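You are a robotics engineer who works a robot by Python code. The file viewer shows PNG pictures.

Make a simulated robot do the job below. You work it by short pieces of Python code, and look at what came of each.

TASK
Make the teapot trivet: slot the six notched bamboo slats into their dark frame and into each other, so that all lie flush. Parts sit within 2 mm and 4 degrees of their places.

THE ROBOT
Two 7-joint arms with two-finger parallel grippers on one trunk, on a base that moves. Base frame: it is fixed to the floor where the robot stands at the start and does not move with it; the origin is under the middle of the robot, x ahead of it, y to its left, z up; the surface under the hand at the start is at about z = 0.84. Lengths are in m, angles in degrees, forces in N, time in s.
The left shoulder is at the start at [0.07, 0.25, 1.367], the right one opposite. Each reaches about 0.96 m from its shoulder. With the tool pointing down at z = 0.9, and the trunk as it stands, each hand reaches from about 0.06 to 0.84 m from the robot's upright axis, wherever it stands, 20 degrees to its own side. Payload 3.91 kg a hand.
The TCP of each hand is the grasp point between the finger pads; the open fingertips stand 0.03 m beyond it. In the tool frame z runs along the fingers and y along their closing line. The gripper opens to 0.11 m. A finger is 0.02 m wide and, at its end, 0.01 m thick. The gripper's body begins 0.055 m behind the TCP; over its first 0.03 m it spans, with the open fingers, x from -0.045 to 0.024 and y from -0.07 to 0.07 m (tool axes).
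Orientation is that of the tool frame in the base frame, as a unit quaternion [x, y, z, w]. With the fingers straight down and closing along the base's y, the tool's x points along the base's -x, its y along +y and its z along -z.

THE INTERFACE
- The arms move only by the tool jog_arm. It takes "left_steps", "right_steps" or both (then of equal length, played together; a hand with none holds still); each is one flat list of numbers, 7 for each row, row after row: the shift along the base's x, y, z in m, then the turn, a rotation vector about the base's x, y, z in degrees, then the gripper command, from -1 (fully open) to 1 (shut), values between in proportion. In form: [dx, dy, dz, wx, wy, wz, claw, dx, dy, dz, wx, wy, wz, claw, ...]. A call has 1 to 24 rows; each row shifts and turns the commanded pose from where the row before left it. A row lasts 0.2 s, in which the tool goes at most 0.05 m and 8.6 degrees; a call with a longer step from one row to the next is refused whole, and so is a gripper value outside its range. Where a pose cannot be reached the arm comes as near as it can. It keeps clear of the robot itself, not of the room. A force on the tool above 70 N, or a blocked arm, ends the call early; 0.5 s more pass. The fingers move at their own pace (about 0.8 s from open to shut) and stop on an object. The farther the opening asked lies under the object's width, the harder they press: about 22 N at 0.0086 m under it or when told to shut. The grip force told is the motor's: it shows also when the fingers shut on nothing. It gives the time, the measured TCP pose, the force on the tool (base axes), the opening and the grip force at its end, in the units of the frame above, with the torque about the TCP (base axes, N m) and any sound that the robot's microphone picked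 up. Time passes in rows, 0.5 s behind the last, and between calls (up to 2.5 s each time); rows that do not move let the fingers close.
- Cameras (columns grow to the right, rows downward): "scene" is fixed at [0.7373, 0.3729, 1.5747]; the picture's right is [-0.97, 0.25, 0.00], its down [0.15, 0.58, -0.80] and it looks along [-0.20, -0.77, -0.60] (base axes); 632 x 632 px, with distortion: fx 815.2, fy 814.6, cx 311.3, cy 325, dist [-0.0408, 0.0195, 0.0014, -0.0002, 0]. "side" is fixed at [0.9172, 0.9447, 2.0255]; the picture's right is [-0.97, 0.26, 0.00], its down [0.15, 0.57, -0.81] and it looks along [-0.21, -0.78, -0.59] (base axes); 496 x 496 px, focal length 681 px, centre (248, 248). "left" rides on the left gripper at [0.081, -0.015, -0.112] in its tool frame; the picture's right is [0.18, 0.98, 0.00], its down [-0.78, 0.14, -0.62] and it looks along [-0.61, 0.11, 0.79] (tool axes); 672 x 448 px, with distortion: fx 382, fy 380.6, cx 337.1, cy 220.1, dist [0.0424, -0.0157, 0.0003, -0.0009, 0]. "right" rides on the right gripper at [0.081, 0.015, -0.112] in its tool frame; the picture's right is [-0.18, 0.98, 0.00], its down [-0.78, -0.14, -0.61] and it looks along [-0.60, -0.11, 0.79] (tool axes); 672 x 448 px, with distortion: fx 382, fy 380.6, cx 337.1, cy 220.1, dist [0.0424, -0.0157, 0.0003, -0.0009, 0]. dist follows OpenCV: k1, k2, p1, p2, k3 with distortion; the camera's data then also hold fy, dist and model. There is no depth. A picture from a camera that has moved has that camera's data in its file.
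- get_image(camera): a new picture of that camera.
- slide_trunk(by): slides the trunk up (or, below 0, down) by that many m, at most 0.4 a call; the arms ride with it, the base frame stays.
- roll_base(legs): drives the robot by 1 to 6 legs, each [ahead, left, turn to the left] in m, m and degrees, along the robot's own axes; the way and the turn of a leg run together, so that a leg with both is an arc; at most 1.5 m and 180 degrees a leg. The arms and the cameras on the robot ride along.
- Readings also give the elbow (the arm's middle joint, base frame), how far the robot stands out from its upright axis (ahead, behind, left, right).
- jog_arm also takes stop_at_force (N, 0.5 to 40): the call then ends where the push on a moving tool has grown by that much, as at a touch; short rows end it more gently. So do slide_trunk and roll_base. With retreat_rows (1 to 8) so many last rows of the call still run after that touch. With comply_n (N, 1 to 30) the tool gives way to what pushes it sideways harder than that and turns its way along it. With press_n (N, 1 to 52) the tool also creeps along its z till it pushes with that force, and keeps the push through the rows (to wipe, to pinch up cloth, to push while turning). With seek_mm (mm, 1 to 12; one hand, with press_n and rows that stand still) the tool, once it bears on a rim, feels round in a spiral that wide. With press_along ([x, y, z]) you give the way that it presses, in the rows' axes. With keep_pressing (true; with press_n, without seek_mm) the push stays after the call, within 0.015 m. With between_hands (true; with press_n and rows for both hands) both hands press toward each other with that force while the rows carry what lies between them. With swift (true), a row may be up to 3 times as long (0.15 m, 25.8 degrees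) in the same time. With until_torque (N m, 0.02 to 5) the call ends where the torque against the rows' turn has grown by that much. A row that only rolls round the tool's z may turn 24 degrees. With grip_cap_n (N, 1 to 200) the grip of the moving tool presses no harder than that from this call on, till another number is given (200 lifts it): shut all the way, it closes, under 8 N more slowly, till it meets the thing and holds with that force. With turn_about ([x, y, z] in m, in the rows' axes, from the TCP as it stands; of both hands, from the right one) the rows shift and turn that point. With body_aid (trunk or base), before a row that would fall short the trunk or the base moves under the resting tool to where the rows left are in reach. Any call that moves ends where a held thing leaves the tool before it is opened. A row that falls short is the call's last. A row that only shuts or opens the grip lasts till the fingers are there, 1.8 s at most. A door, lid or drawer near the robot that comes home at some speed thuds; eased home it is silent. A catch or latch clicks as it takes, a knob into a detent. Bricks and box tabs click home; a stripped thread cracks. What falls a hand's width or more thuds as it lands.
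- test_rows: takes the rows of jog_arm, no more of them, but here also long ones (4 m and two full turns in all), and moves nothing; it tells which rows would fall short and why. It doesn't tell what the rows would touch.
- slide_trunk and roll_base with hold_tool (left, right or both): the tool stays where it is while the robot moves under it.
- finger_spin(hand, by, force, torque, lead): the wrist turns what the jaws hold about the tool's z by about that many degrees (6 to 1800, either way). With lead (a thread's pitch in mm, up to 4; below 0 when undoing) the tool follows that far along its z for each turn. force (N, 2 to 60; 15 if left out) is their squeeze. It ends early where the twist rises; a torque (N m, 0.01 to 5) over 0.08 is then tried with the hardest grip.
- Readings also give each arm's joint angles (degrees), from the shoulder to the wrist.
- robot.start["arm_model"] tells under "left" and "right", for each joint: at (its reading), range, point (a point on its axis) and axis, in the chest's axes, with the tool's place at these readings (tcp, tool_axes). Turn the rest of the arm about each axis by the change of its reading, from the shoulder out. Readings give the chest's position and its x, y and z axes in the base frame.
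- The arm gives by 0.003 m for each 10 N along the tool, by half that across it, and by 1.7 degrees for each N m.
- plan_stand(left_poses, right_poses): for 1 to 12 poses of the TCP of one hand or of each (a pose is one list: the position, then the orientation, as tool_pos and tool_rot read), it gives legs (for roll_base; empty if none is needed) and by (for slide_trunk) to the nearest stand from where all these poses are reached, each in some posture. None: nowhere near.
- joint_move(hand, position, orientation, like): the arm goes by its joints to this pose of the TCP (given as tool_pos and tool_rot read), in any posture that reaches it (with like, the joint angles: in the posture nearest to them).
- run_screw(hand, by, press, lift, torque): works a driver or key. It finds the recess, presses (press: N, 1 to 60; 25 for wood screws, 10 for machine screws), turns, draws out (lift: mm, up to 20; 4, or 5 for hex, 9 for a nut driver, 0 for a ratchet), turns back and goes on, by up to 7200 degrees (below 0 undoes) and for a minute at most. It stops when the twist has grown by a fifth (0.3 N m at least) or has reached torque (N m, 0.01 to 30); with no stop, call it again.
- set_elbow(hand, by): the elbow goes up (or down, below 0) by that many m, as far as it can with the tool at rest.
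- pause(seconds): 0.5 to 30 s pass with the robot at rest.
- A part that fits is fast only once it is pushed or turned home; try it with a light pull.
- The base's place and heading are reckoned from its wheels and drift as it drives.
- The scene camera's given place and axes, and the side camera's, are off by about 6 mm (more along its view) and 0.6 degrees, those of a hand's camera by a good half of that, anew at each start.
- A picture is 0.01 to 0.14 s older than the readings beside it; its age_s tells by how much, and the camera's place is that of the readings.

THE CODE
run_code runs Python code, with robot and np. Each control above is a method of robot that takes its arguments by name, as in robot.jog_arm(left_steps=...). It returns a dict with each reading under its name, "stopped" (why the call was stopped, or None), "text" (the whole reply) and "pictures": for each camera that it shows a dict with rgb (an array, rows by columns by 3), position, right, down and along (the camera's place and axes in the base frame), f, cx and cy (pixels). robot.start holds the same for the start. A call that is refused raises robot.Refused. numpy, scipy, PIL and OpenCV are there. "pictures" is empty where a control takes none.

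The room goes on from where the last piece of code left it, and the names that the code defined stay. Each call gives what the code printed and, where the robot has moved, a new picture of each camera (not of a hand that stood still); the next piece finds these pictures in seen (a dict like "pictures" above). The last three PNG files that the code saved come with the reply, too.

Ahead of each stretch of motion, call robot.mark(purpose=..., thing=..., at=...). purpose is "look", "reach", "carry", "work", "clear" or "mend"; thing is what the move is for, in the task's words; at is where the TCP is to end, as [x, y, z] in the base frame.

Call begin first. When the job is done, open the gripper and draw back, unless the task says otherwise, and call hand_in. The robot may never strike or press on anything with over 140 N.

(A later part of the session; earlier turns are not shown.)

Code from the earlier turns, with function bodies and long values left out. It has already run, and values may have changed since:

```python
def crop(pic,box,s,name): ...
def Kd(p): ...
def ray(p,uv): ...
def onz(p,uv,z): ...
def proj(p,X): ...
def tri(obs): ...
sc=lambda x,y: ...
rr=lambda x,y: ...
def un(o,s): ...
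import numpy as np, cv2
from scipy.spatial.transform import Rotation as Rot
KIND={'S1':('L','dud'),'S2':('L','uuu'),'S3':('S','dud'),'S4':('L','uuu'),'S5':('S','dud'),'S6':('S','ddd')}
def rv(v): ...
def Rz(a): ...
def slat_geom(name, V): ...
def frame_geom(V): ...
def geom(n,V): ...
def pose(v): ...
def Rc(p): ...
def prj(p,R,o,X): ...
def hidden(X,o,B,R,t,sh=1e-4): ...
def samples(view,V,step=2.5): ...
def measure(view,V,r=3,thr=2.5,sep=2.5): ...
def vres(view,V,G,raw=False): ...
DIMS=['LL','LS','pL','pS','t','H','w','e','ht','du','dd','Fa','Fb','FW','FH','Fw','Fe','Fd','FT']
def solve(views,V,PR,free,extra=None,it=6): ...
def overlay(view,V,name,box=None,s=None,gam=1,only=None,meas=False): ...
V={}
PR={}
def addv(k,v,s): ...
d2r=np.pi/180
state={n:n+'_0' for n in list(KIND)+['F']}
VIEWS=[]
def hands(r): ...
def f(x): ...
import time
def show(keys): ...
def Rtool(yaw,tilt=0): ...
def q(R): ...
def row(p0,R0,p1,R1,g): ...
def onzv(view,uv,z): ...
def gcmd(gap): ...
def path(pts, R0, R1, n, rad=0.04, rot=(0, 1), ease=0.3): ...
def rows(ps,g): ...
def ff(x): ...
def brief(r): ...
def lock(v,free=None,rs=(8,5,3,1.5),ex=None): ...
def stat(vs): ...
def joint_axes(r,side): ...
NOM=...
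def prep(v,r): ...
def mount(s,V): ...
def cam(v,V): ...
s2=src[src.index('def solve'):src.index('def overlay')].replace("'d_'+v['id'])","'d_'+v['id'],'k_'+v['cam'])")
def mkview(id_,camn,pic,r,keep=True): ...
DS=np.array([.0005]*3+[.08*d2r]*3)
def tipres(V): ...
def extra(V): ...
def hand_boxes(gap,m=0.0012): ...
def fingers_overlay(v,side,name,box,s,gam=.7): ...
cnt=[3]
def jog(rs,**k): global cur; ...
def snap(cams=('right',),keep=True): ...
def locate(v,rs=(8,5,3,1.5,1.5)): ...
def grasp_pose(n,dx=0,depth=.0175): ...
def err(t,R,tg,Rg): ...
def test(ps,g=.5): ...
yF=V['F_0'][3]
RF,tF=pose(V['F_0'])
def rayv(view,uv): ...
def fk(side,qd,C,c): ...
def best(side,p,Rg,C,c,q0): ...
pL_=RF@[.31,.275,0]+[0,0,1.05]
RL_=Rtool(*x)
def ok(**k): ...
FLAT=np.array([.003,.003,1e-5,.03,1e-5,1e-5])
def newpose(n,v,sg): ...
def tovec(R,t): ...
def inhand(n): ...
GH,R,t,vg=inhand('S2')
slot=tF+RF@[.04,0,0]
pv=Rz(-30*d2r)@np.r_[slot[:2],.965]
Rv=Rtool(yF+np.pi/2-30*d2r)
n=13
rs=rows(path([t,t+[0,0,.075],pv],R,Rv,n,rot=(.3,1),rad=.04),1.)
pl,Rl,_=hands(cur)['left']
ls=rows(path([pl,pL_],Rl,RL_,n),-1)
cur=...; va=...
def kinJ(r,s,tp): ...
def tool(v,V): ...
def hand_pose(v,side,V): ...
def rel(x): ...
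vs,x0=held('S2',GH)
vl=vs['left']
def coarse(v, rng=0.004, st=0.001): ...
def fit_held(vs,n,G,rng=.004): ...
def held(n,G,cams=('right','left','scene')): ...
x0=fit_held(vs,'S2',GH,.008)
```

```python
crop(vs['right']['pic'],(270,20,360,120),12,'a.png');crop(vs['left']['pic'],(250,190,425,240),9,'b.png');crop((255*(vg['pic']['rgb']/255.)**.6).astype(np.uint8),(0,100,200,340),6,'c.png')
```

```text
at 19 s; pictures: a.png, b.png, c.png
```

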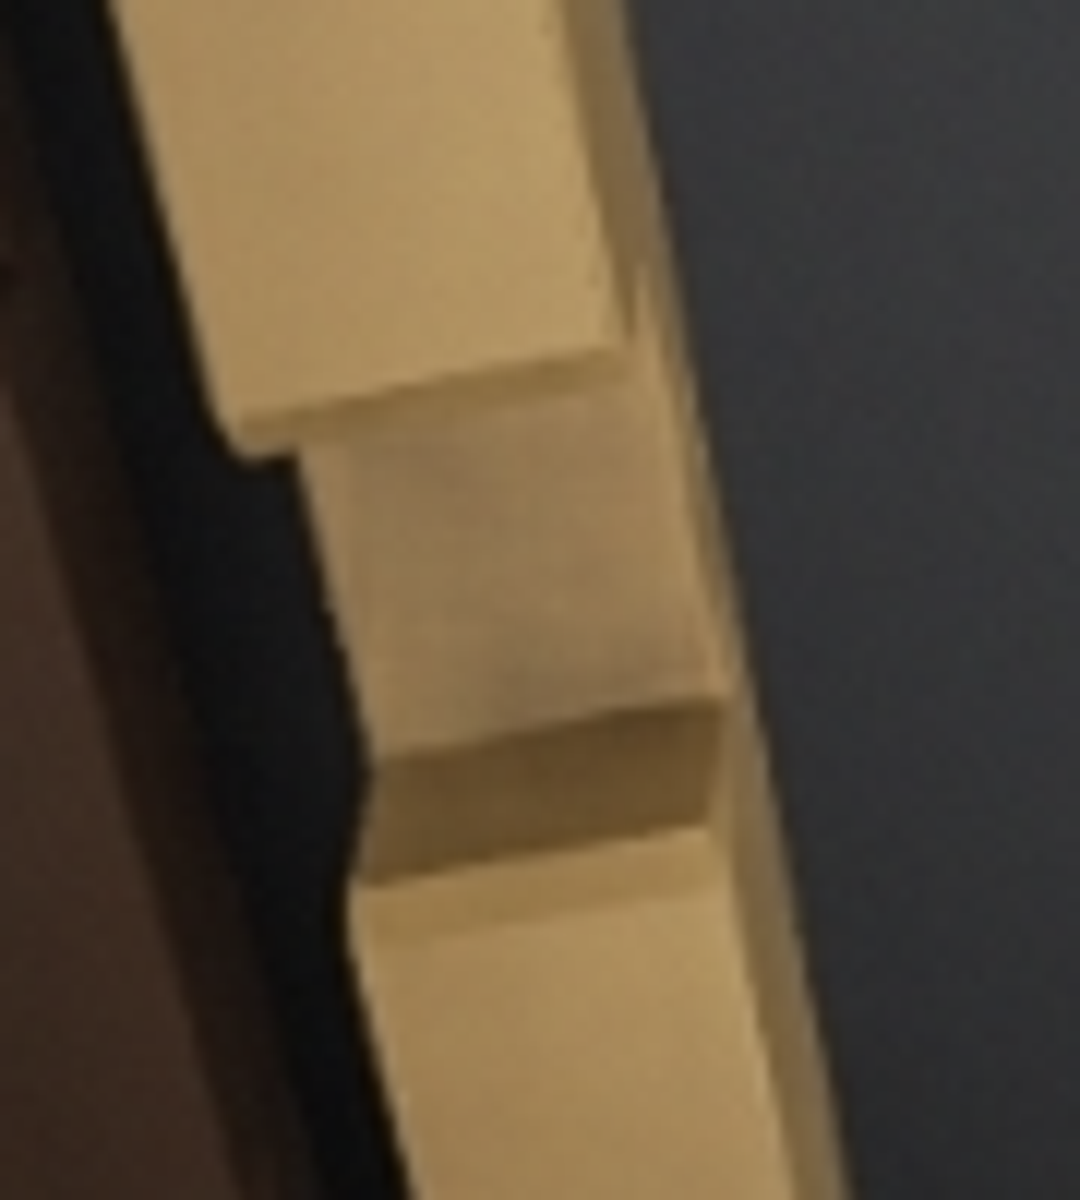

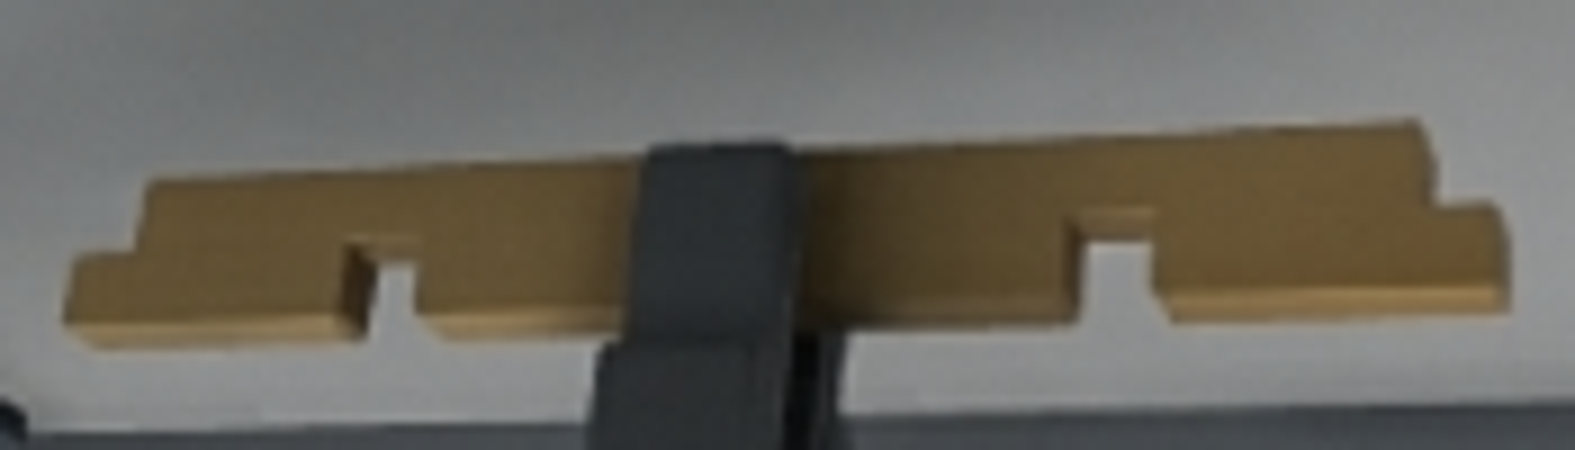

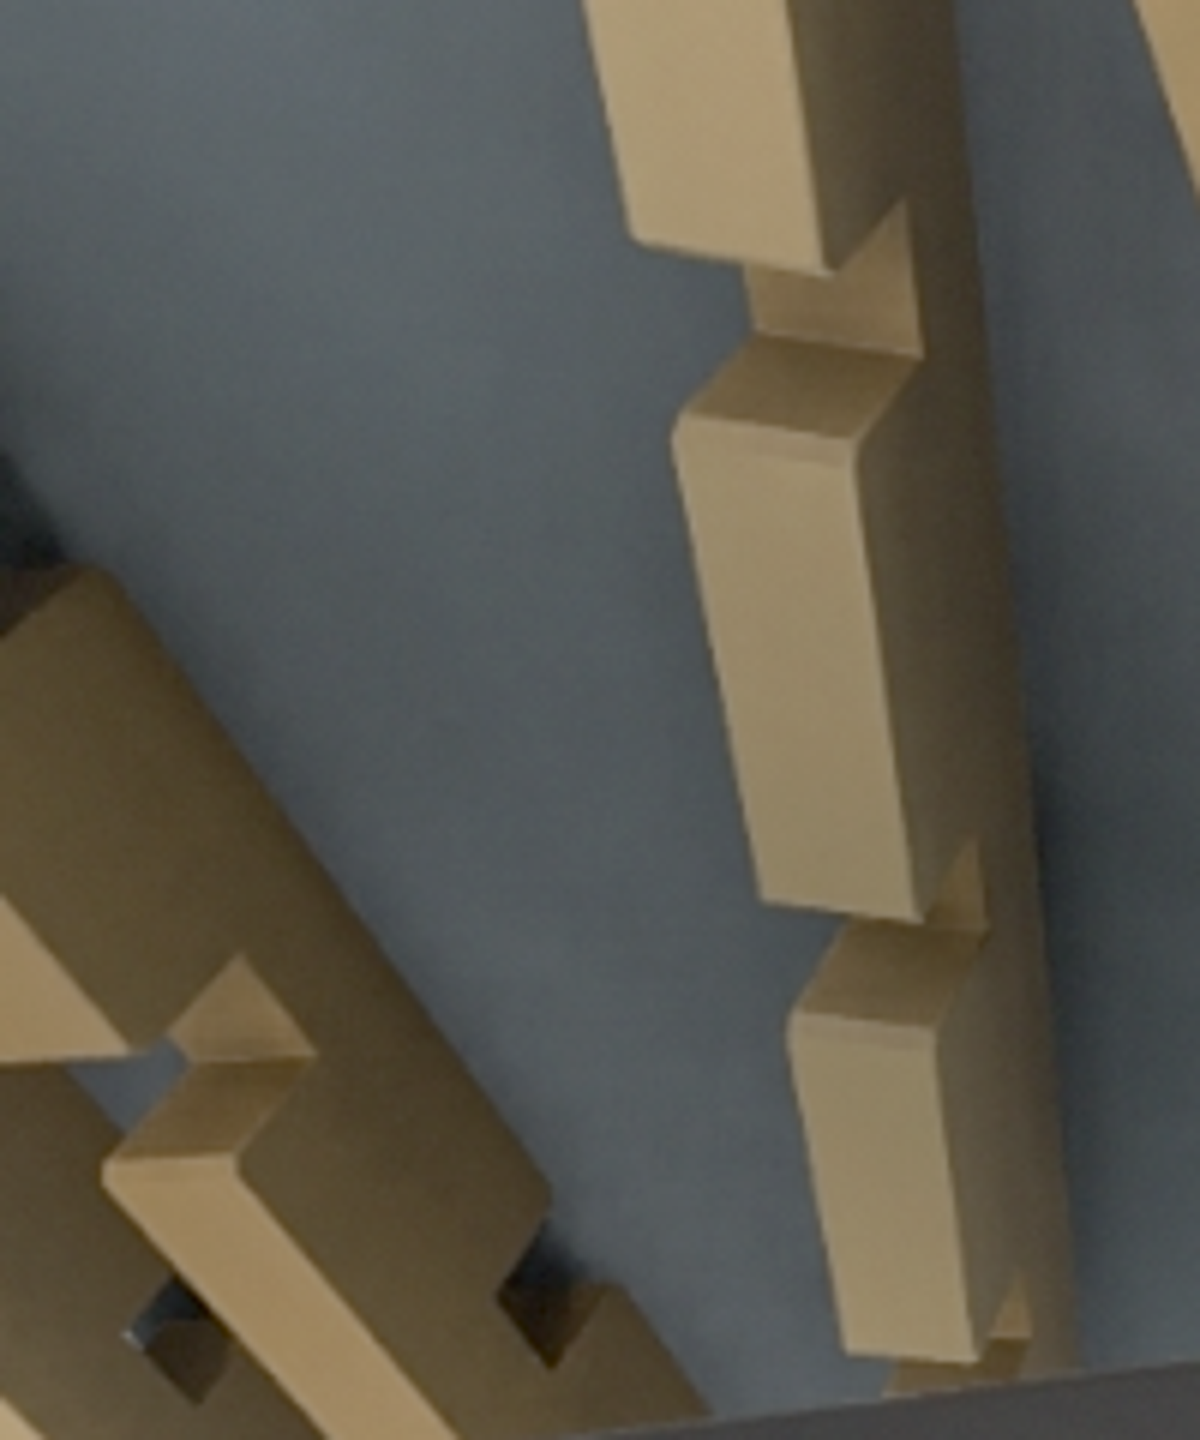

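```python
addv('ch',.0012,.0005);DIMS.append('ch')
def slat_geom(name,V):
    k,n=KIND[name]; L=V['L'+k][0]/2; p=V['p'+k][0]; t=V['t'][0]/2; H=V['H'][0]; w=V['w'][0]/2; e=V['e'][0]; ht=V['ht'][0]; du=V['du'][0]; dd=V['dd'][0];h=V['ch'][0]
    cs=np.array([-p,0,p]);prof=[(-L,0)]
    for c,m in zip(cs,n):
        if m=='u': prof+=[(c-w-h,0),(c-w,-h),(c-w,-du),(c+w,-du),(c+w,-h),(c+w+h,0)]
    prof+=[(L,0),(L,-ht),(L-e,-ht),(L-e,-H)]
    for c,m in list(zip(cs,n))[::-1]:
        if m=='d': prof+=[(c+w+h,-H),(c+w,-H+h),(c+w,-dd),(c-w,-dd),(c-w,-H+h),(c-w-h,-H)]
    prof+=[(-L+e,-H),(-L+e,-ht),(-L,-ht)]
    E=[]
    for i,(x,z) in enumerate(prof):
        x2,z2=prof[(i+1)%len(prof)]
        E+=[((x,-t,z),(x2,-t,z2)),((x,t,z),(x2,t,z2)),((x,-t,z),(x,t,z))]
    B=[((-L,-t,-ht),(-L+e,t,0)),((L-e,-t,-ht),(L,t,0))]
    def run(m,ww,z0,z1):
        x0=-L+e
        for c,mm in zip(cs,n):
            if mm==m: B.append(((x0,-t,z0),(c-ww,t,z1)));x0=c+ww
        B.append(((x0,-t,z0),(L-e,t,z1)))
    run('u',w+h,-h,0);run('u',w,-dd,-h);run('d',w,-H+h,-du);run('d',w+h,-H,-H+h)
    x0=-L+e
    for c in cs: B.append(((x0,-t,-H+h),(c-w,t,-h)));x0=c+w
    B.append(((x0,-t,-H+h),(L-e,t,-h)))
    return np.array(E,float),np.array(B,float)
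kg=vg['objs']['S2'];PR[kg][1][2]=.003
def extra(V): return np.r_[[(V[k][2]-V['S1_0'][2])/.00005 for k in [n+'_0' for n in KIND]+[kg]],tipres(V)/.7]
t0=time.time()
for r_ in (2,1.5,1.5):
    for v in VIEWS: measure(v,V,r=r_)
    SD=solve(VIEWS,V,PR,list(V),extra,it=10)
print(time.time()-t0);show(V);stat(VIEWS)
def getG(v,n):
    R,t=tool(v,V);Rs,ts=pose(V[v['objs'][n]]);G=(R.T@Rs,R.T@(ts-t));print('in hand',G[1]*1000,np.degrees(Rot.from_matrix(np.diag([-1.,1,-1])@G[0]).as_rotvec()));return G
GH=getG(vg,'S2');getG(vs['right'],'S2');print(rel(V[state['S2']]))
```

```text
8.580965995788574
LL [194.99] +- [0.22]
LS [154.69] +- [0.18]
pL [49.94] +- [0.06]
pS [39.86] +- [0.05]
t [9.82] +- [0.01]
H [21.77] +- [0.03]
w [10.86] +- [0.02]
e [9.45] +- [0.03]
ht [10.48] +- [0.04]
du [11.27] +- [0.02]
dd [10.44] +- [0.02]
Fa [138.23] +- [0.17]
Fb [178.13] +- [0.21]
FW [16.65] +- [0.03]
FH [18.56] +- [0.06]
Fw [11.27] +- [0.03]
Fe [9.49] +- [0.02]
Fd [8.53] +- [0.04]
FT [28.4] +- [0.09]
cam_scene [  1.82  11.5  -10.13  -5.68 -22.21 -10.23] +- [1.29 1.   1.35 0.39 1.22 0.96]
b_scene [98.21] +- [11.19]
cam_side [  9.77   8.44 -22.16   4.92  -4.36 -11.73] +- [3.26 2.59 2.67 1.35 1.97 1.68]
b_side [74.56] +- [33.4]
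cam_left [ 0.77  2.01  5.54  0.55 -1.29  0.5 ] +- [0.36 0.33 0.53 1.34 1.98 1.6 ]
b_left [128.09] +- [11.75]
cam_right [-0.07 -4.99  3.12  4.41 -5.49 -0.24] +- [0.31 0.4  0.63 1.95 1.75 1.84]
b_right [104.21] +- [7.42]
S1_0 [ 669.74 -450.08  877.18 -383.75   -0.01   -0.  ] +- [0.93 0.88 0.96 1.56 0.1  0.1 ]
S2_0 [ 654.8  -498.49  877.18 -278.22    0.01    0.01] +- [0.96 0.88 0.96 1.54 0.1  0.1 ]
S3_0 [ 663.09 -543.33  877.16 -382.56    0.     -0.02] +- [1.   0.9  0.96 1.57 0.1  0.1 ]
S4_0 [ 643.34 -585.55  877.14 -652.19   -0.01    0.01] +- [1.03 0.91 0.96 1.53 0.1  0.1 ]
S5_0 [ 630.67 -642.08  877.17 -382.43   -0.03    0.01] +- [1.08 0.93 0.96 1.56 0.1  0.1 ]
S6_0 [ 619.95 -673.06  877.15 -381.96   -0.01    0.  ] +- [1.1  0.94 0.96 1.59 0.1  0.1 ]
F_0 [ 572.21  -40.64  877.2  -382.46   -0.     -0.05] +- [0.85 0.86 0.95 1.49 0.1  0.1 ]
d_0right [ 0.38 -0.09 -0.84  1.27  0.5  -0.28] +- [0.35 0.37 0.37 0.92 0.95 0.8 ]
d_0left [ 0.75  0.3  -0.47  0.35 -0.21 -0.3 ] +- [0.35 0.39 0.32 1.12 1.09 0.83]
d_1left [-0.19  0.4   0.19  0.22  1.16 -0.92] +- [0.32 0.36 0.3  1.08 1.05 0.79]
d_1right [ 0.57 -0.01 -0.1   1.1  -0.59 -1.48] +- [0.32 0.35 0.33 0.9  0.91 0.8 ]
d_2left [ 0.14 -0.5   0.47 -1.42  0.09 -1.24] +- [0.37 0.35 0.33 0.95 0.9  0.78]
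d_2right [ 0.22  0.86  0.4  -1.66  0.49  0.34] +- [0.22 0.23 0.21 0.73 0.74 0.63]
k_left [ 3.27 11.5   1.33  0.26  2.07  0.81  0.2   5.64  8.88  3.94  0.25 -0.02  5.62] +- [1.87 1.88 1.49 1.58 1.81 1.78 2.08 1.05 1.03 1.   1.22 1.54 1.54]
k_right [ 9.71  2.81  1.71  6.55  0.21  5.05 -2.82 15.29 10.64  5.    2.85  4.7  10.07] +- [1.71 0.94 1.04 1.58 1.8  2.01 2.14 0.94 1.   1.02 1.17 1.5  1.47]
tip [ 9.44  0.68 29.31] +- [0.1  0.16 0.38]
d_3right [-0.13 -0.34 -0.14 -1.02  0.42  1.4 ] +- [0.25 0.26 0.23 0.71 0.67 0.67]
d_4right [ 0.32  0.7   0.74 -0.12 -1.17  0.97] +- [0.21 0.24 0.22 0.64 0.68 0.57]
d_5right [ 0.1   0.29  0.1  -1.23 -0.07  0.19] +- [0.21 0.22 0.22 0.61 0.67 0.55]
S2_6 [ 654.77 -498.65  877.18 -278.46   -0.     -0.01] +- [0.96 0.88 0.96 1.61 0.01 0.01]
d_6right [ 0.17  0.32  0.28 -1.08  0.13  0.44] +- [0.21 0.22 0.22 0.61 0.69 0.56]
d_7right [0. 0. 0. 0. 0. 0.] +- [0.5 0.5 0.5 1.4 1.4 1.4]
d_7left [ 0.04  0.16  0.28  0.2  -0.03  0.69] +- [0.34 0.32 0.33 0.82 0.86 0.76]
odo [ 5.57 -3.33  9.99] +- [0.71 0.86 1.07]
S2_8 [ 611.22  -57.97  957.21 1181.79   -6.64   -3.49] +- [0.85 0.87 0.95 1.59 1.66 0.82]
d_8right [ 0.5  -0.53  0.11  1.43  2.71 -0.53] +- [0.44 0.45 0.29 0.99 1.08 1.11]
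d_8left [-0.41  0.48 -0.04 -0.38  0.01  1.46] +- [0.44 0.45 0.31 1.02 0.93 1.07]
ch [1.14] +- [0.01]
0scene {'S1': (147, 0.08), 'S2': (132, 0.12), 'S3': (92, 0.1), 'S4': (111, 0.06), 'S5': (100, 0.08), 'S6': (83, 0.13), 'F': (310, 0.07)}
0right {'S1': (125, 0.11), 'S2': (70, 0.07), 'S3': (65, 0.06), 'S4': (103, 0.06), 'S5': (45, 0.08), 'S6': (70, 0.07), 'F': (2, 0.08)}
0left {'F': (551, 0.08)}
0side {'S1': (2, 0.28), 'S2': (15, 0.13), 'S3': (4, 0.22), 'S4': (10, 0.09), 'S5': (7, 0.11), 'F': (227, 0.12)}
1left {'F': (766, 0.09)}
1right {'S1': (89, 0.08), 'S2': (90, 0.05), 'S3': (71, 0.06), 'S4': (122, 0.06), 'S5': (51, 0.08), 'S6': (63, 0.09)}
2left {'S1': (15, 0.08), 'S2': (16, 0.17), 'S3': (4, 0.16), 'S4': (10, 0.11), 'S5': (5, 0.22), 'S6': (3, 0.05), 'F': (592, 0.08)}
2right {'S1': (173, 0.11), 'S2': (164, 0.09), 'S3': (125, 0.07), 'S4': (268, 0.11), 'S5': (270, 0.07), 'S6': (281, 0.06)}
3right {'S1': (272, 0.13), 'S2': (321, 0.1), 'S3': (170, 0.08), 'S4': (384, 0.1), 'S5': (285, 0.09), 'S6': (178, 0.05)}
4right {'S1': (282, 0.14), 'S2': (294, 0.09), 'S3': (166, 0.09), 'S4': (367, 0.11), 'S5': (256, 0.08), 'S6': (157, 0.04)}
5right {'S1': (321, 0.1), 'S2': (350, 0.1), 'S3': (164, 0.09), 'S4': (399, 0.09), 'S5': (180, 0.11), 'S6': (27, 0.09)}
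6right {'S1': (347, 0.1), 'S2': (225, 0.1), 'S3': (205, 0.1), 'S4': (414, 0.1), 'S5': (182, 0.11), 'S6': (31, 0.09)}
7left {'S1': (18, 0.11), 'S3': (12, 0.26), 'S4': (3, 0.14), 'S5': (1, 0.05), 'S6': (3, 0.08), 'F': (581, 0.1)}
8right {'F': (775, 0.15), 'S2': (234, 0.13)}
8left {'S1': (24, 0.17), 'S3': (15, 0.23), 'S4': (7, 0.14), 'S5': (2, 0.1), 'F': (586, 0.11), 'S2': (129, 0.11)}
8scene {'S1': (77, 0.09), 'S3': (59, 0.1), 'S4': (56, 0.06), 'S5': (37, 0.08), 'S6': (25, 0.11), 'F': (134, 0.07), 'S2': (27, 0.11)}
in hand [-0.1868  0.07   10.6592] [-0.3731  0.2016 -0.1258]
in hand [-0.0828  0.1006 10.6338] [-0.3495  0.4116 -0.1211]
[42.67 -1.53 80.01 89.62 -0.38 -0.2 ]
at 19 s; pictures: none, as the robot has not moved
```

```python
def solve(views,V,PR,free,extra=None,it=8):
    idx=[(k,i) for k in free for i in range(len(V[k]))]
    sg=np.array([PR[k][1][i] for k,i in idx]);mu=np.array([PR[k][0][i] for k,i in idx])
    def dep(v,k): return k in DIMS or k in('cam_'+v['cam'],'b_'+v['cam'],'d_'+v['id'],'k_'+v['cam'],'odo') or any(v['objs'][n]==k for n in v['M'])
    get=lambda:np.array([V[k][i] for k,i in idx])
    def put(x):
        for (k,i),a in zip(idx,x): V[k][i]=a
    cat=lambda L:np.concatenate(list(L)+[np.zeros(0)])
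    raw=lambda v,G:cat(vres(v,V,G,True).values())
    for _ in range(it):
        G0={};r=[raw(v,G0) for v in views]+[extra(V) if extra else np.zeros(0)];x=get();ofs=np.cumsum([0]+[len(a) for a in r]);J=np.zeros((ofs[-1],len(idx)))
        for c,(k,i) in enumerate(idx):
            V[k][i]+=1e-8;G={} if k in DIMS else G0
            for vi,v in enumerate(views):
                if dep(v,k): J[ofs[vi]:ofs[vi+1],c]=(raw(v,G)-r[vi])/1e-8
            if extra: J[ofs[-2]:,c]=(extra(V)-r[-1])/1e-8
            V[k][i]=x[c]
        w0=cat([m['w']/.2 for v in views for m in v['M'].values()]+[np.ones(len(r[-1]))]);cc=cat([np.full(len(a),v.get('c',.4)) for v,a in zip(views,r)]+[np.full(len(r[-1]),1e9)])
        r=cat(r);J*=sg;dz=np.zeros(len(x))
        for _ in range(4):
            w=w0/np.sqrt(1+((r+J@dz)/cc)**2);Jw=J*w[:,None];A=Jw.T@Jw+np.eye(len(x));dz=-np.linalg.solve(A,Jw.T@(r*w)+(x-mu)/sg)
        put(x+dz*sg)
        if dz@A@dz<.05: break
    sd=np.sqrt(np.diag(np.linalg.inv(A)))*sg;SD={}
    for (k,i),a in zip(idx,sd): SD.setdefault(k,[]).append(a)
    return {k:np.array(a) for k,a in SD.items()}
PR[kg][1][:4]=.05;PR[state['S2']][1][:]=.05
def bundle(rs=(1.5,1.5)):
    global SD
    for r_ in rs:
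        for v in VIEWS: measure(v,V,r=r_)
        SD=solve(VIEWS,V,PR,list(V),extra,it=10)
bundle();show(V);stat(VIEWS[-4:])
GH=getG(vg,'S2');getG(vs['right'],'S2');print(rel(V[state['S2']]))
```

```text
LL [195.33] +- [0.23]
LS [154.95] +- [0.19]
pL [50.02] +- [0.06]
pS [39.93] +- [0.05]
t [9.83] +- [0.01]
H [21.8] +- [0.03]
w [10.86] +- [0.02]
e [9.47] +- [0.03]
ht [10.49] +- [0.04]
du [11.28] +- [0.02]
dd [10.46] +- [0.02]
Fa [138.49] +- [0.17]
Fb [178.45] +- [0.21]
FW [16.68] +- [0.03]
FH [18.6] +- [0.06]
Fw [11.3] +- [0.03]
Fe [9.51] +- [0.02]
Fd [8.55] +- [0.04]
FT [28.45] +- [0.08]
cam_scene [ 0.14  2.81  9.02 -5.82 -8.02  0.42] +- [1.46 1.25 1.65 0.38 1.39 1.08]
b_scene [98.05] +- [10.87]
cam_side [ 3.26  0.82 -3.58  5.41  6.21 -0.45] +- [3.27 2.6  2.83 1.31 2.02 1.74]
b_side [82.35] +- [32.9]
cam_left [ 0.62  1.61  5.55  0.03 -0.92  1.21] +- [0.36 0.34 0.53 1.33 1.98 1.6 ]
b_left [127.25] +- [11.37]
cam_right [-0.82 -5.92  2.81  0.42 -1.65  1.29] +- [0.31 0.41 0.64 1.96 1.76 1.84]
b_right [106.32] +- [7.1]
S1_0 [ 651.22 -470.64  871.05 -401.21   -0.01   -0.  ] +- [1.35 1.34 1.21 1.76 0.1  0.1 ]
S2_0 [ 635.42 -518.84  871.04 -295.8     0.01    0.01] +- [1.4  1.34 1.21 1.74 0.1  0.1 ]
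S3_0 [ 642.93 -563.9   871.03 -400.28    0.     -0.02] +- [1.44 1.35 1.21 1.77 0.1  0.1 ]
S4_0 [ 622.4  -605.83  871.   -669.92   -0.01    0.01] +- [1.48 1.35 1.21 1.74 0.1  0.1 ]
S5_0 [ 608.73 -662.22  871.04 -400.4    -0.03    0.01] +- [1.54 1.36 1.21 1.76 0.1  0.1 ]
S6_0 [ 597.44 -693.03  871.04 -399.78   -0.01   -0.  ] +- [1.58 1.37 1.21 1.78 0.1  0.1 ]
F_0 [ 560.79  -58.66  871.14 -400.19   -0.01   -0.03] +- [1.13 1.27 1.19 1.71 0.1  0.1 ]
d_0right [-0.16 -0.08 -0.4   0.56  0.05 -0.28] +- [0.35 0.37 0.37 0.91 0.94 0.8 ]
d_0left [ 0.67  0.06 -0.3  -0.07 -0.47 -0.02] +- [0.35 0.39 0.32 1.11 1.09 0.83]
d_1left [-0.38 -0.    0.16  0.24  0.7  -0.44] +- [0.32 0.36 0.3  1.07 1.04 0.79]
d_1right [-0.18  0.18  0.16  0.06 -1.25 -1.46] +- [0.32 0.35 0.33 0.89 0.89 0.8 ]
d_2left [ 0.21 -0.19 -0.01  0.85  0.03 -0.99] +- [0.37 0.36 0.33 0.95 0.9  0.78]
d_2right [ 0.37  0.85  0.44 -0.24  0.47  0.68] +- [0.22 0.23 0.21 0.73 0.74 0.63]
k_left [ 0.23  0.82  0.17  0.65  0.01 -0.63 -1.06 -0.1  -0.09  0.11 -0.11 -0.1  -0.09] +- [1.88 1.94 1.5  1.59 1.82 1.78 2.08 1.17 1.18 1.14 1.22 1.55 1.56]
k_right [ 1.09  0.78 -0.14  1.58  0.24  1.18  0.3   0.32 -0.01  0.37  1.9  -0.49 -0.65] +- [1.74 0.96 1.05 1.61 1.81 2.02 2.15 1.23 1.19 1.14 1.17 1.51 1.56]
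tip [ 9.5   0.83 29.83] +- [0.1  0.16 0.38]
d_3right [-0.08 -0.65 -0.58  0.29  1.31  0.45] +- [0.25 0.26 0.23 0.72 0.67 0.67]
d_4right [-0.02  0.03  0.33  0.27 -0.36  0.49] +- [0.21 0.24 0.22 0.64 0.67 0.57]
d_5right [ 0.01 -0.14 -0.18 -0.37  0.26  0.12] +- [0.21 0.22 0.22 0.61 0.65 0.55]
S2_6 [ 635.39 -519.01  871.04 -296.     -0.     -0.01] +- [1.4  1.34 1.21 1.8  0.01 0.01]
d_6right [ 0.08 -0.12 -0.01 -0.22  0.58  0.32] +- [0.21 0.22 0.22 0.61 0.67 0.56]
d_7right [0. 0. 0. 0. 0. 0.] +- [0.5 0.5 0.5 1.4 1.4 1.4]
d_7left [-0.49  0.03  0.11 -0.76 -0.11  0.6 ] +- [0.34 0.33 0.33 0.83 0.86 0.76]
odo [-0.32  0.48 10.91] +- [0.78 0.92 1.06]
S2_8 [ 599.64  -76.73  951.28 1164.4    -5.68   -3.72] +- [1.13 1.3  1.19 1.77 1.63 0.79]
d_8right [ 0.07 -0.06  0.26  1.05 -0.35 -0.4 ] +- [0.45 0.45 0.29 0.99 1.08 1.11]
d_8left [-0.07  0.07  0.05 -0.35  0.02  0.45] +- [0.44 0.45 0.31 1.02 0.92 1.07]
ch [1.15] +- [0.01]
7left {'S1': (17, 0.1), 'S3': (12, 0.26), 'S4': (3, 0.13), 'S5': (2, 0.69), 'S6': (1, 0.19), 'F': (581, 0.1)}
8right {'F': (774, 0.15), 'S2': (240, 0.13)}
8left {'S1': (22, 0.18), 'S3': (15, 0.22), 'S4': (7, 0.12), 'S5': (1, 0.05), 'S6': (1, 0.21), 'F': (586, 0.11), 'S2': (129, 0.12)}
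8scene {'S1': (77, 0.1), 'S3': (59, 0.1), 'S4': (57, 0.05), 'S5': (39, 0.08), 'S6': (26, 0.11), 'F': (134, 0.09), 'S2': (27, 0.11)}
in hand [ 0.1564 -0.0505 10.8226] [-0.186  -0.0396 -0.0583]
in hand [ 0.2341 -0.0175 10.7966] [-0.1635  0.13   -0.0443]
[42.82 -1.51 80.14 89.64 -0.32 -0.21]
at 19 s; pictures: none, as the robot has not moved
```

```python
def wrows(ps,g):
    Q=Rz(-V['odo'][2]);return rows([(Q@p,Q@R) for p,R in ps],g)
def slot_pose(u,v_,z,ya):
    RF,tF=pose(V[state['F']]);return RF@Rz(ya*d2r),tF+RF@np.array([u,v_,z])/1000
def tool_for(Rs,ts,G):
    R=Rs@G[0].T;return ts-R@G[1],R
for s in NOM: PR['k_'+s]=(np.zeros(13),np.array([.08*d2r]*7+[.0007]*3+[.05*d2r]*3))
G=getG(vs['right'],'S2');R,t=tool(vs['right'],V)
tg,Rg=tool_for(*slot_pose(40,0,25,90),G)
rs=wrows(path([t,tg+[0,0,.025],tg],R,Rg,5,rot=(0,.7)),1.);ok(right_steps=rs);jog(rs)
vs,x0=held('S2',G)
```

```text
in hand [ 0.2341 -0.0175 10.7966] [-0.1635  0.13   -0.0443]
None | t 21.1 pos [0.5957, -0.0795, 0.9075] rot [-0.549, 0.836, -0.001, 0.0] F [-0.6, -0.7, -0.2] T [0.0, 0.0, -0.04] gap 0.0093 21.8 J [-38.1, 131.5, 16.5, 119.6, 107.9, -51.1, 6.2] {}
right d [ 0.57 -0.49 -0.61  0.94  2.35 -1.47]
left d [ 0.18  0.02  0.12 -0.04  1.16  1.48]
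seen-predicted [ 0.05 -0.03 -0.23 -0.18 -0.53  0.29] +- [0.03 0.02 0.05 0.5  1.55 0.81]
9right {'F': (750, 0.19), 'S2': (238, 0.14)}
9left {'S1': (24, 0.12), 'S3': (15, 0.15), 'S4': (7, 0.14), 'S5': (2, 0.13), 'S6': (1, 0.15), 'F': (465, 0.12), 'S2': (128, 0.13)}
9scene {'S1': (79, 0.1), 'S3': (62, 0.11), 'S4': (66, 0.06), 'S5': (57, 0.07), 'S6': (51, 0.11), 'F': (101, 0.06), 'S2': (9, 0.24)}
pred [38.67  0.86 25.23 90.09 -0.07  0.  ] seen [38.7   0.91 25.   90.08 -0.1   0.02]
at 21 s; pictures: scene, right, side
```

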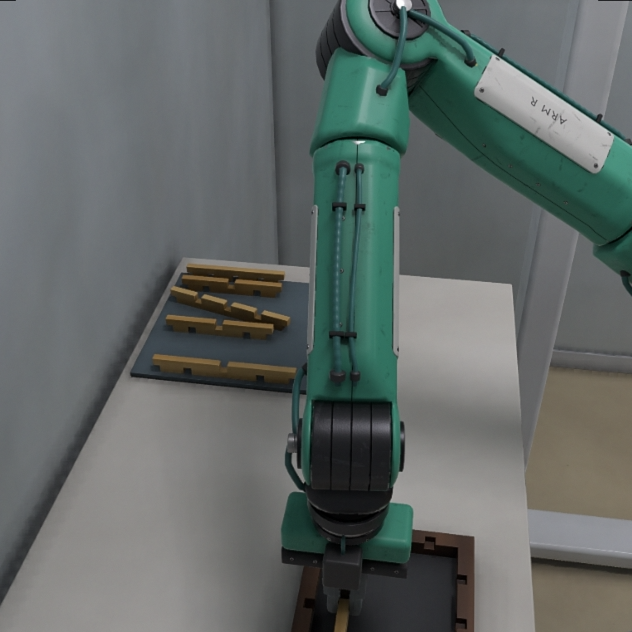

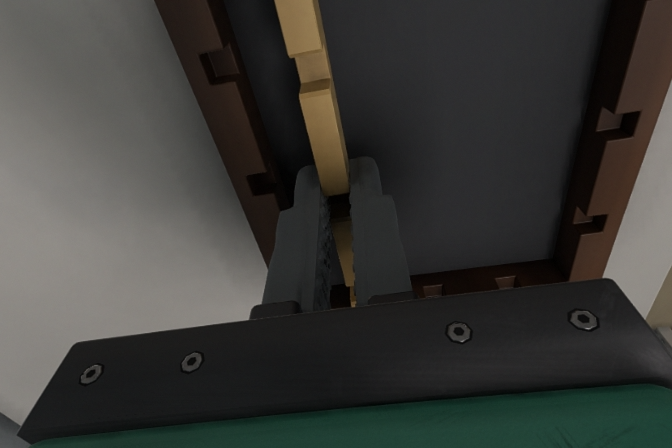

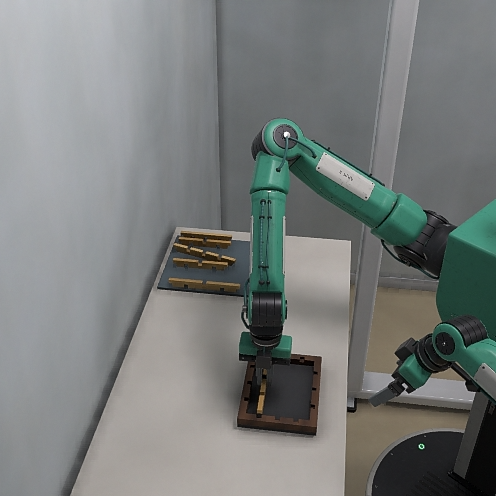

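```python
def step_to(vs,n,u,v_,z,ya,nrows=4,first=.002,**k):
    G=getG(vs['right'],n);R,t=tool(vs['right'],V);tg,Rg=tool_for(*slot_pose(u,v_,z,ya),G)
    p1=np.r_[tg[:2],t[2]-first];ps=[(t,R)]+[(p1+(tg-p1)*a,Rg) for a in np.linspace(0,1,nrows)]
    jog(wrows(ps,1.),**k);return G
G=step_to(vs,'S2',40,0,13,90,stop_at_force=5)
vs,x0=held('S2',G)
overlay(vs['left'],V,'b.png',only=('F','S2'),gam=.6)
```

```text
in hand [ 0.1808 -0.0457 11.0233] [-0.1938  0.1467 -0.0547]
None | t 22.3 pos [0.5973, -0.0814, 0.894] rot [-0.549, 0.836, -0.001, 0.0] F [0.4, -0.9, -1.3] T [-0.01, 0.01, 0.01] gap 0.0093 22.1 J [-39.6, 131.6, 16.2, 119.4, 106.6, -49.8, 6.7] {}
right d [ 0.68  0.11 -0.83 -0.02  1.04 -0.5 ]
left d [0.05 0.04 0.18 0.21 0.6  1.54]
seen-predicted [-0.04  0.03  0.18  0.12 -0.13 -0.43] +- [0.03 0.02 0.05 0.5  1.52 0.91]
10right {'F': (722, 0.19), 'S2': (240, 0.11)}
10left {'S1': (23, 0.12), 'S3': (14, 0.14), 'S4': (7, 0.16), 'S5': (2, 0.11), 'S6': (1, 0.18), 'F': (461, 0.1), 'S2': (107, 0.13)}
10scene {'S1': (78, 0.11), 'S3': (65, 0.11), 'S4': (68, 0.06), 'S5': (60, 0.07), 'S6': (54, 0.11), 'F': (98, 0.07), 'S2': (7, 0.14)}
pred [40.09  0.22 13.12 90.09 -0.08 -0.  ] seen [40.07  0.18 13.29 90.1  -0.09 -0.03]
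at 22 s; pictures: scene, right, side, b.png
```

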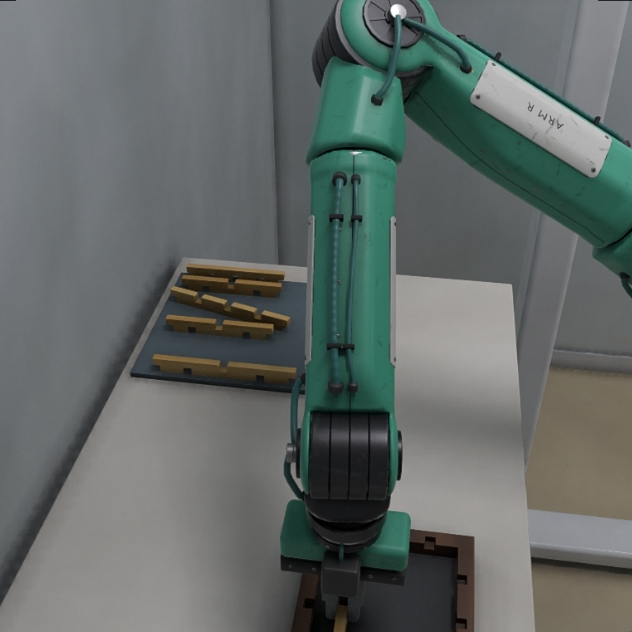

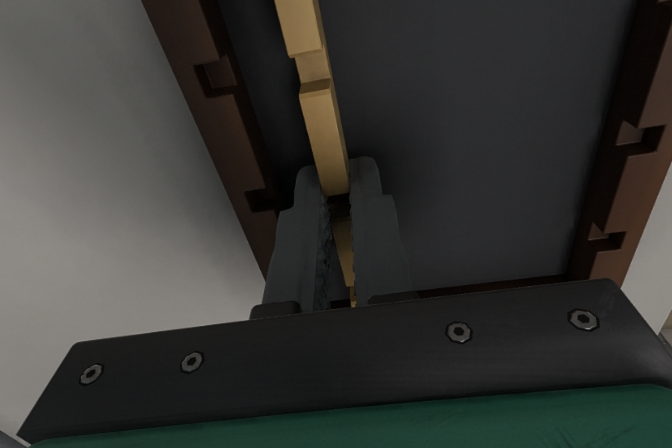

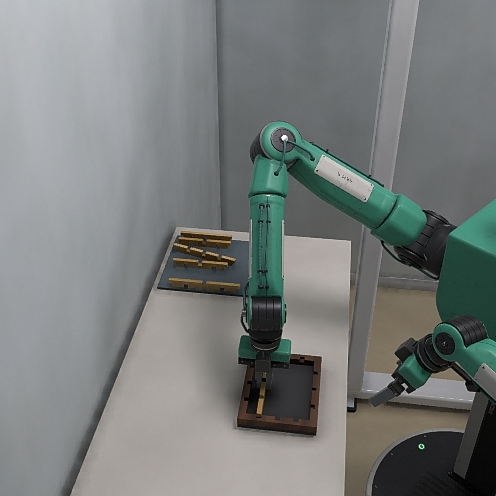

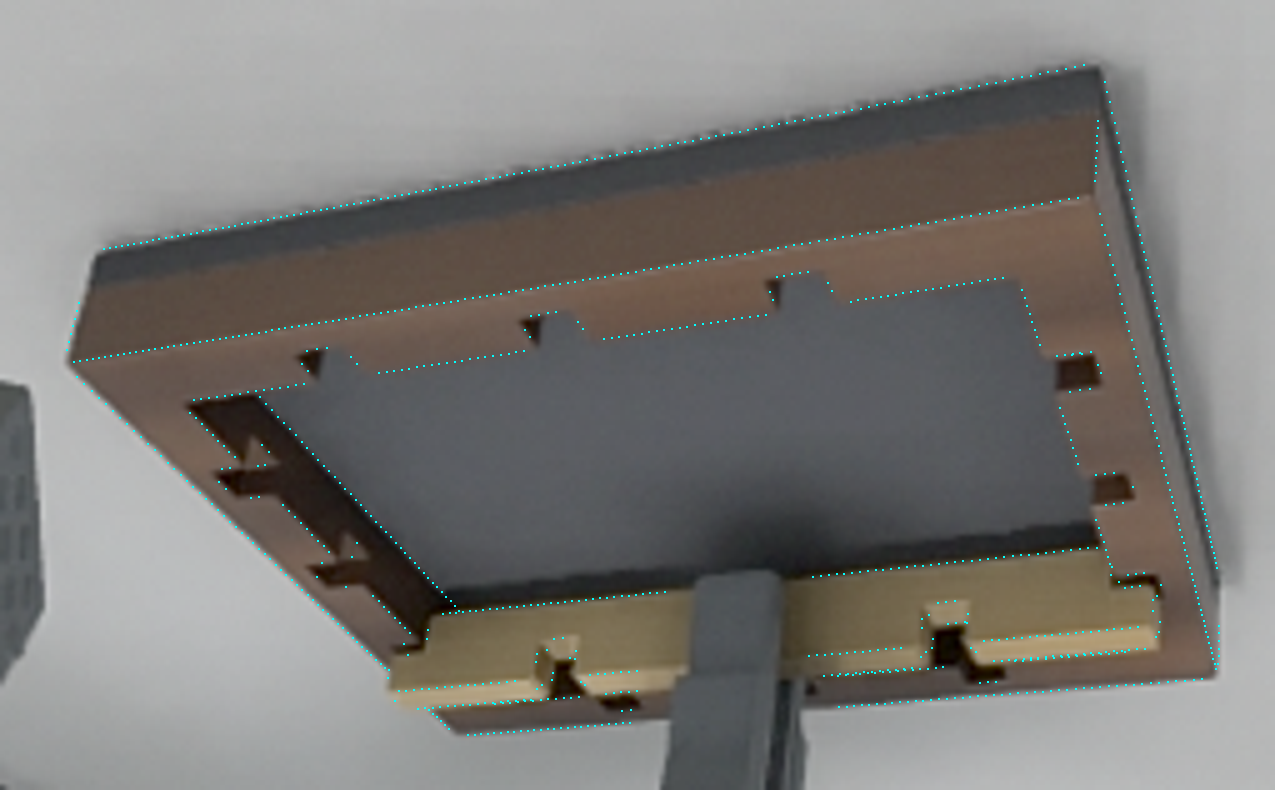

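```python
G=step_to(vs,'S2',40,0,0.5,90,nrows=6,stop_at_force=6)
vs,x0=held('S2',G)
overlay(vs['left'],V,'b.png',only=('F','S2'),gam=.6)
```

```text
in hand [ 0.2232 -0.0183 10.8478] [-0.201   0.1224 -0.0476]
stopped in row 6 (right hand): the force on the tool changed by as much as was asked; the commanded pose now lies on the row's line, as far along as the tool got | t 24.2 pos [0.5964, -0.0821, 0.8847] rot [-0.548, 0.837, 0.0, 0.0] F [-1.4, 0.0, 0.7] T [-0.01, 0.04, 0.0] gap 0.0093 22.5 J [-41.3, 131.8, 16.3, 118.9, 105.9, -48.8, 7.1] {}
  >> ["stopped in row 6 (right hand): the force on the tool changed by as much as was asked; the commanded pose now lies on the row's line, as far along as the tool got"]
right d [ 1.11  0.58 -0.49 -0.51  2.42 -0.57]
left d [-0.08  0.08  0.07  0.01  0.18  1.75]
seen-predicted [ 0.04  0.   -0.07 -0.31  0.    0.31] +- [0.03 0.02 0.05 0.51 1.51 0.89]
11right {'F': (604, 0.15), 'S2': (239, 0.11)}
11left {'S1': (17, 0.18), 'S3': (16, 0.13), 'S4': (7, 0.13), 'S5': (2, 0.11), 'S6': (1, 0.16), 'F': (469, 0.1), 'S2': (120, 0.18)}
11scene {'S1': (77, 0.11), 'S3': (68, 0.12), 'S4': (71, 0.07), 'S5': (66, 0.07), 'S6': (57, 0.1), 'F': (97, 0.06), 'S2': (1, 0.04)}
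pred [40.51  0.41  3.17 89.98  0.03  0.04] seen [40.51  0.44  3.1  89.96  0.03  0.06]
at 24 s; pictures: scene, right, side, b.png
```

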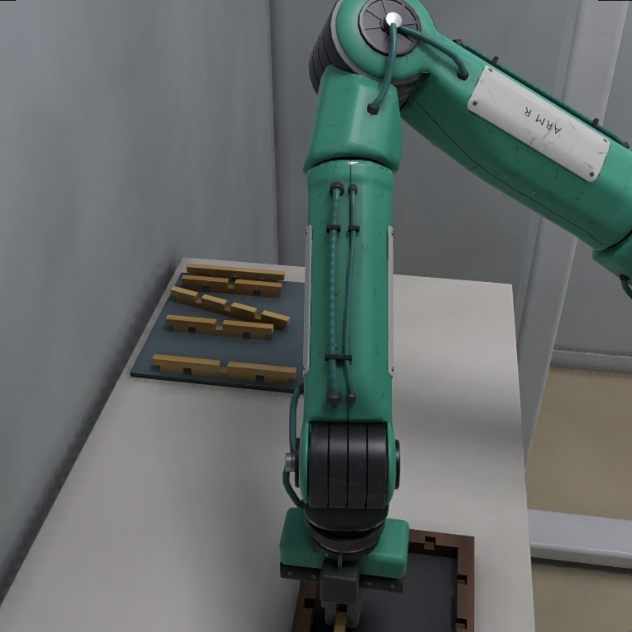

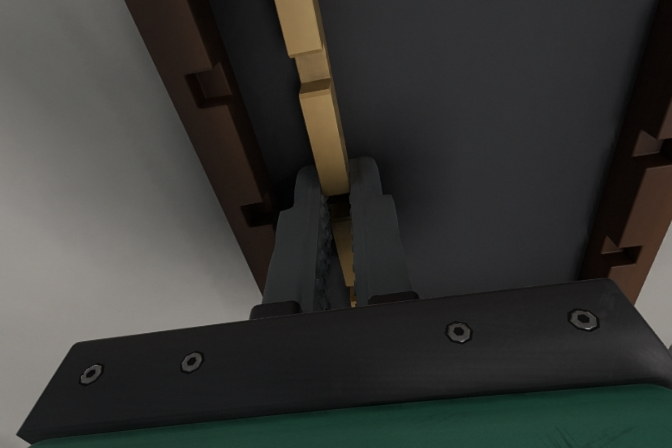

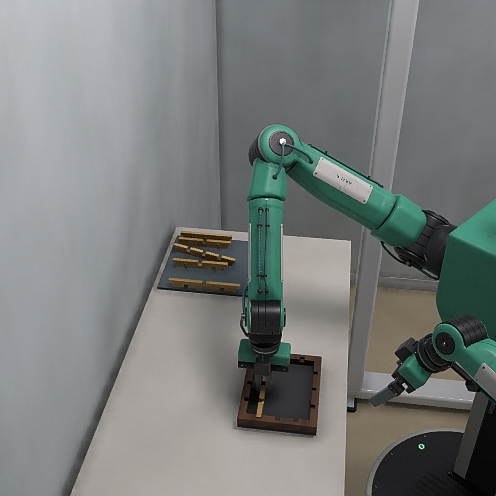

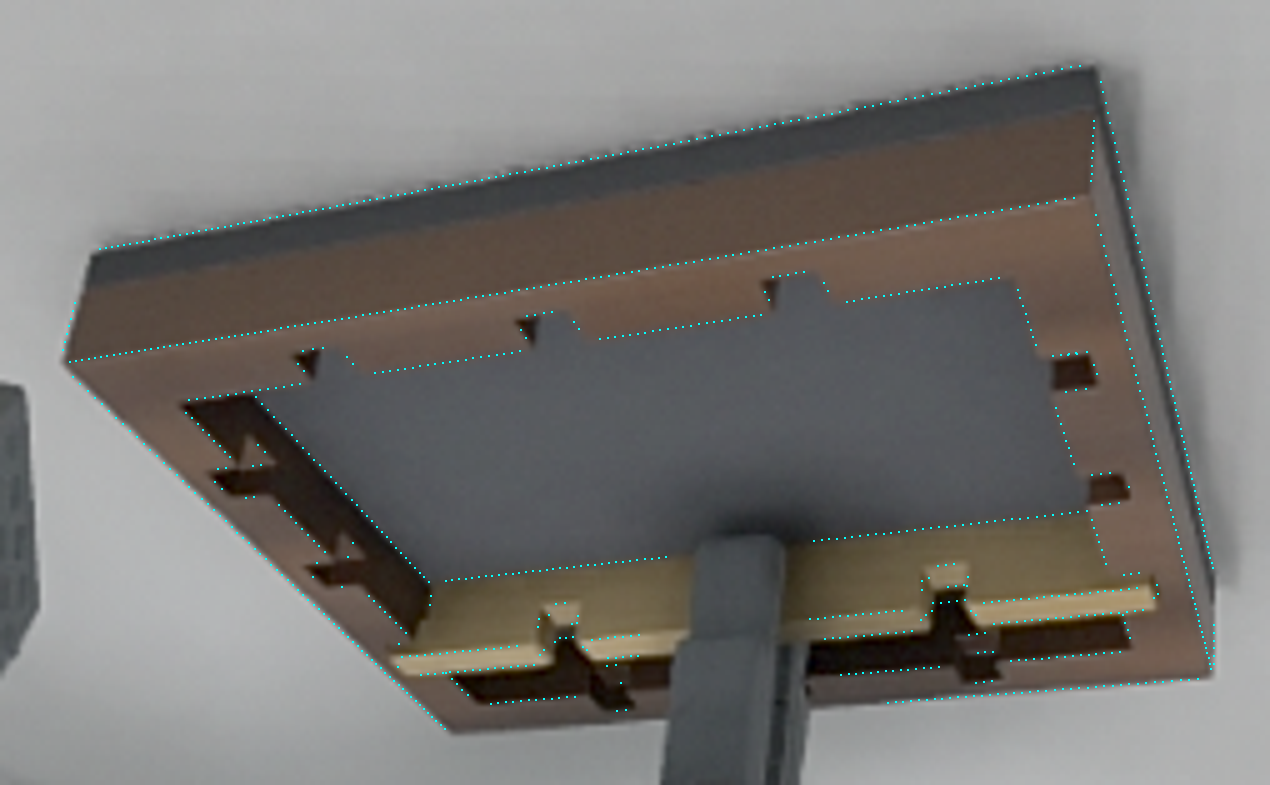

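```python
NAME=dict(S4='second long bamboo slat with three top notches',S3='short bamboo slat with a middle top notch',S5='second short bamboo slat with a middle top notch',S1='long bamboo slat with a middle top notch',S6='short bamboo slat with three bottom notches',S2='long bamboo slat with three top notches')
def tobase(p): return [round(float(a),4) for a in Rz(-V['odo'][2])@(np.array(p)-np.r_[V['odo'][:2],0])]
def locate(v,rng=.003):
    k='d_'+v['id'];PR[k]=(np.zeros(6),DS*np.array([4,4,4,2,2,2]));coarse(v,rng);sd=lock(v,rs=(3,1.5,1.5));PR[k]=(np.zeros(6),DS);print('d',np.round(V[k]*1000,2),'+-',np.round(sd[k]*1000,2));stat([v]);return tool(v,V)
def release_and_reach(vs,prev,n,nr,dx=0,gap=.021,rot=(.22,.95),depth=.0175):
    R,t=tool(vs['right'],V);tg,Rg=grasp_pose(n,dx,depth)
    rs=wrows(path([t,t+[0,0,.075],tg+[0,0,.075],tg+[0,0,.03]],R,Rg,nr,rot=rot,rad=.04,ease=.4),gcmd(gap));ok(right_steps=rs)
    robot.mark(purpose='clear',thing=NAME[prev],at=tobase(t))
    jog([0,0,0,0,0,0,gcmd(gap)])
    robot.mark(purpose='reach',thing=NAME[n],at=tobase(tg))
    jog(rs)
    vs=snap(('right','left','scene'));R,t=locate(vs['right']);print(err(t,R,tg,Rg));return vs
PLACED=[]
def check(vs):
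    for n in PLACED+['F']: newpose(n,V[state[n]],np.array([.002,.002,.002,.02,.02,.02]) if n!='F' else np.array([.002,.002,1e-5,.02,1e-5,1e-5]))
    for v in vs.values(): v['objs']=dict(state)
    use=[vs['left'],vs['scene']]
    for r_ in(3,1.5,1.5):
        for v in use: measure(v,V,r=r_)
        solve(use,V,PR,[state[n] for n in PLACED+['F']]+['d_'+vs['left']['id']])
    dF=V[state['F']]-V['F_0'];print('frame moved',np.round(dF*1000,2))
    for n in PLACED: print(n,rel(V[state[n]]))
    if np.abs(dF[:2]).max()<.0002 and abs(dF[3])<.002:
        del V[state['F']];state['F']='F_0'
        for v in vs.values(): v['objs']['F']='F_0'
    stat(use)
vs=release_and_reach(vs,'S2','S4',21);PLACED.append('S2');check(vs)
```

```text
None | t 24.8 pos [0.5969, -0.0821, 0.8844] rot [-0.548, 0.837, 0.001, -0.001] F [0.1, 0.6, 0.0] T [-0.01, -0.03, -0.02] gap 0.0217 0.0 J [-41.4, 131.7, 16.3, 118.9, 106.0, -48.8, 7.0] {}
None | t 29.3 pos [0.6158, -0.615, 0.9122] rot [0.336, 0.942, -0.001, -0.004] F [0.5, -0.1, 0.3] T [0.03, -0.02, -0.02] gap 0.0217 0.0 J [18.3, 119.7, -66.7, 81.8, 132.0, -56.2, 24.7] {}
d [ 1.66  1.21  0.86 -2.04 -1.79  1.52] +- [0.02 0.02 0.02 0.4  0.45 0.15]
12right {'S1': (83, 0.23), 'S3': (146, 0.1), 'S4': (288, 0.1), 'S5': (215, 0.04), 'S6': (236, 0.07)}
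(array([ 1.23,  0.97, 29.31]), array([-0.11,  0.28, -0.13]))
frame moved [ 0.04  0.01  0.   -0.16 -0.    0.  ]
S2 [40.54  0.16  3.02 90.01 -0.96 -0.07]
12left {'S1': (11, 0.07), 'S3': (14, 0.13), 'S4': (5, 0.26), 'F': (519, 0.1), 'S2': (148, 0.14)}
12scene {'S1': (147, 0.07), 'S3': (107, 0.12), 'S4': (94, 0.09), 'S5': (52, 0.08), 'S6': (33, 0.14), 'F': (296, 0.08), 'S2': (45, 0.07)}
at 29 s; pictures: scene, right, side
```

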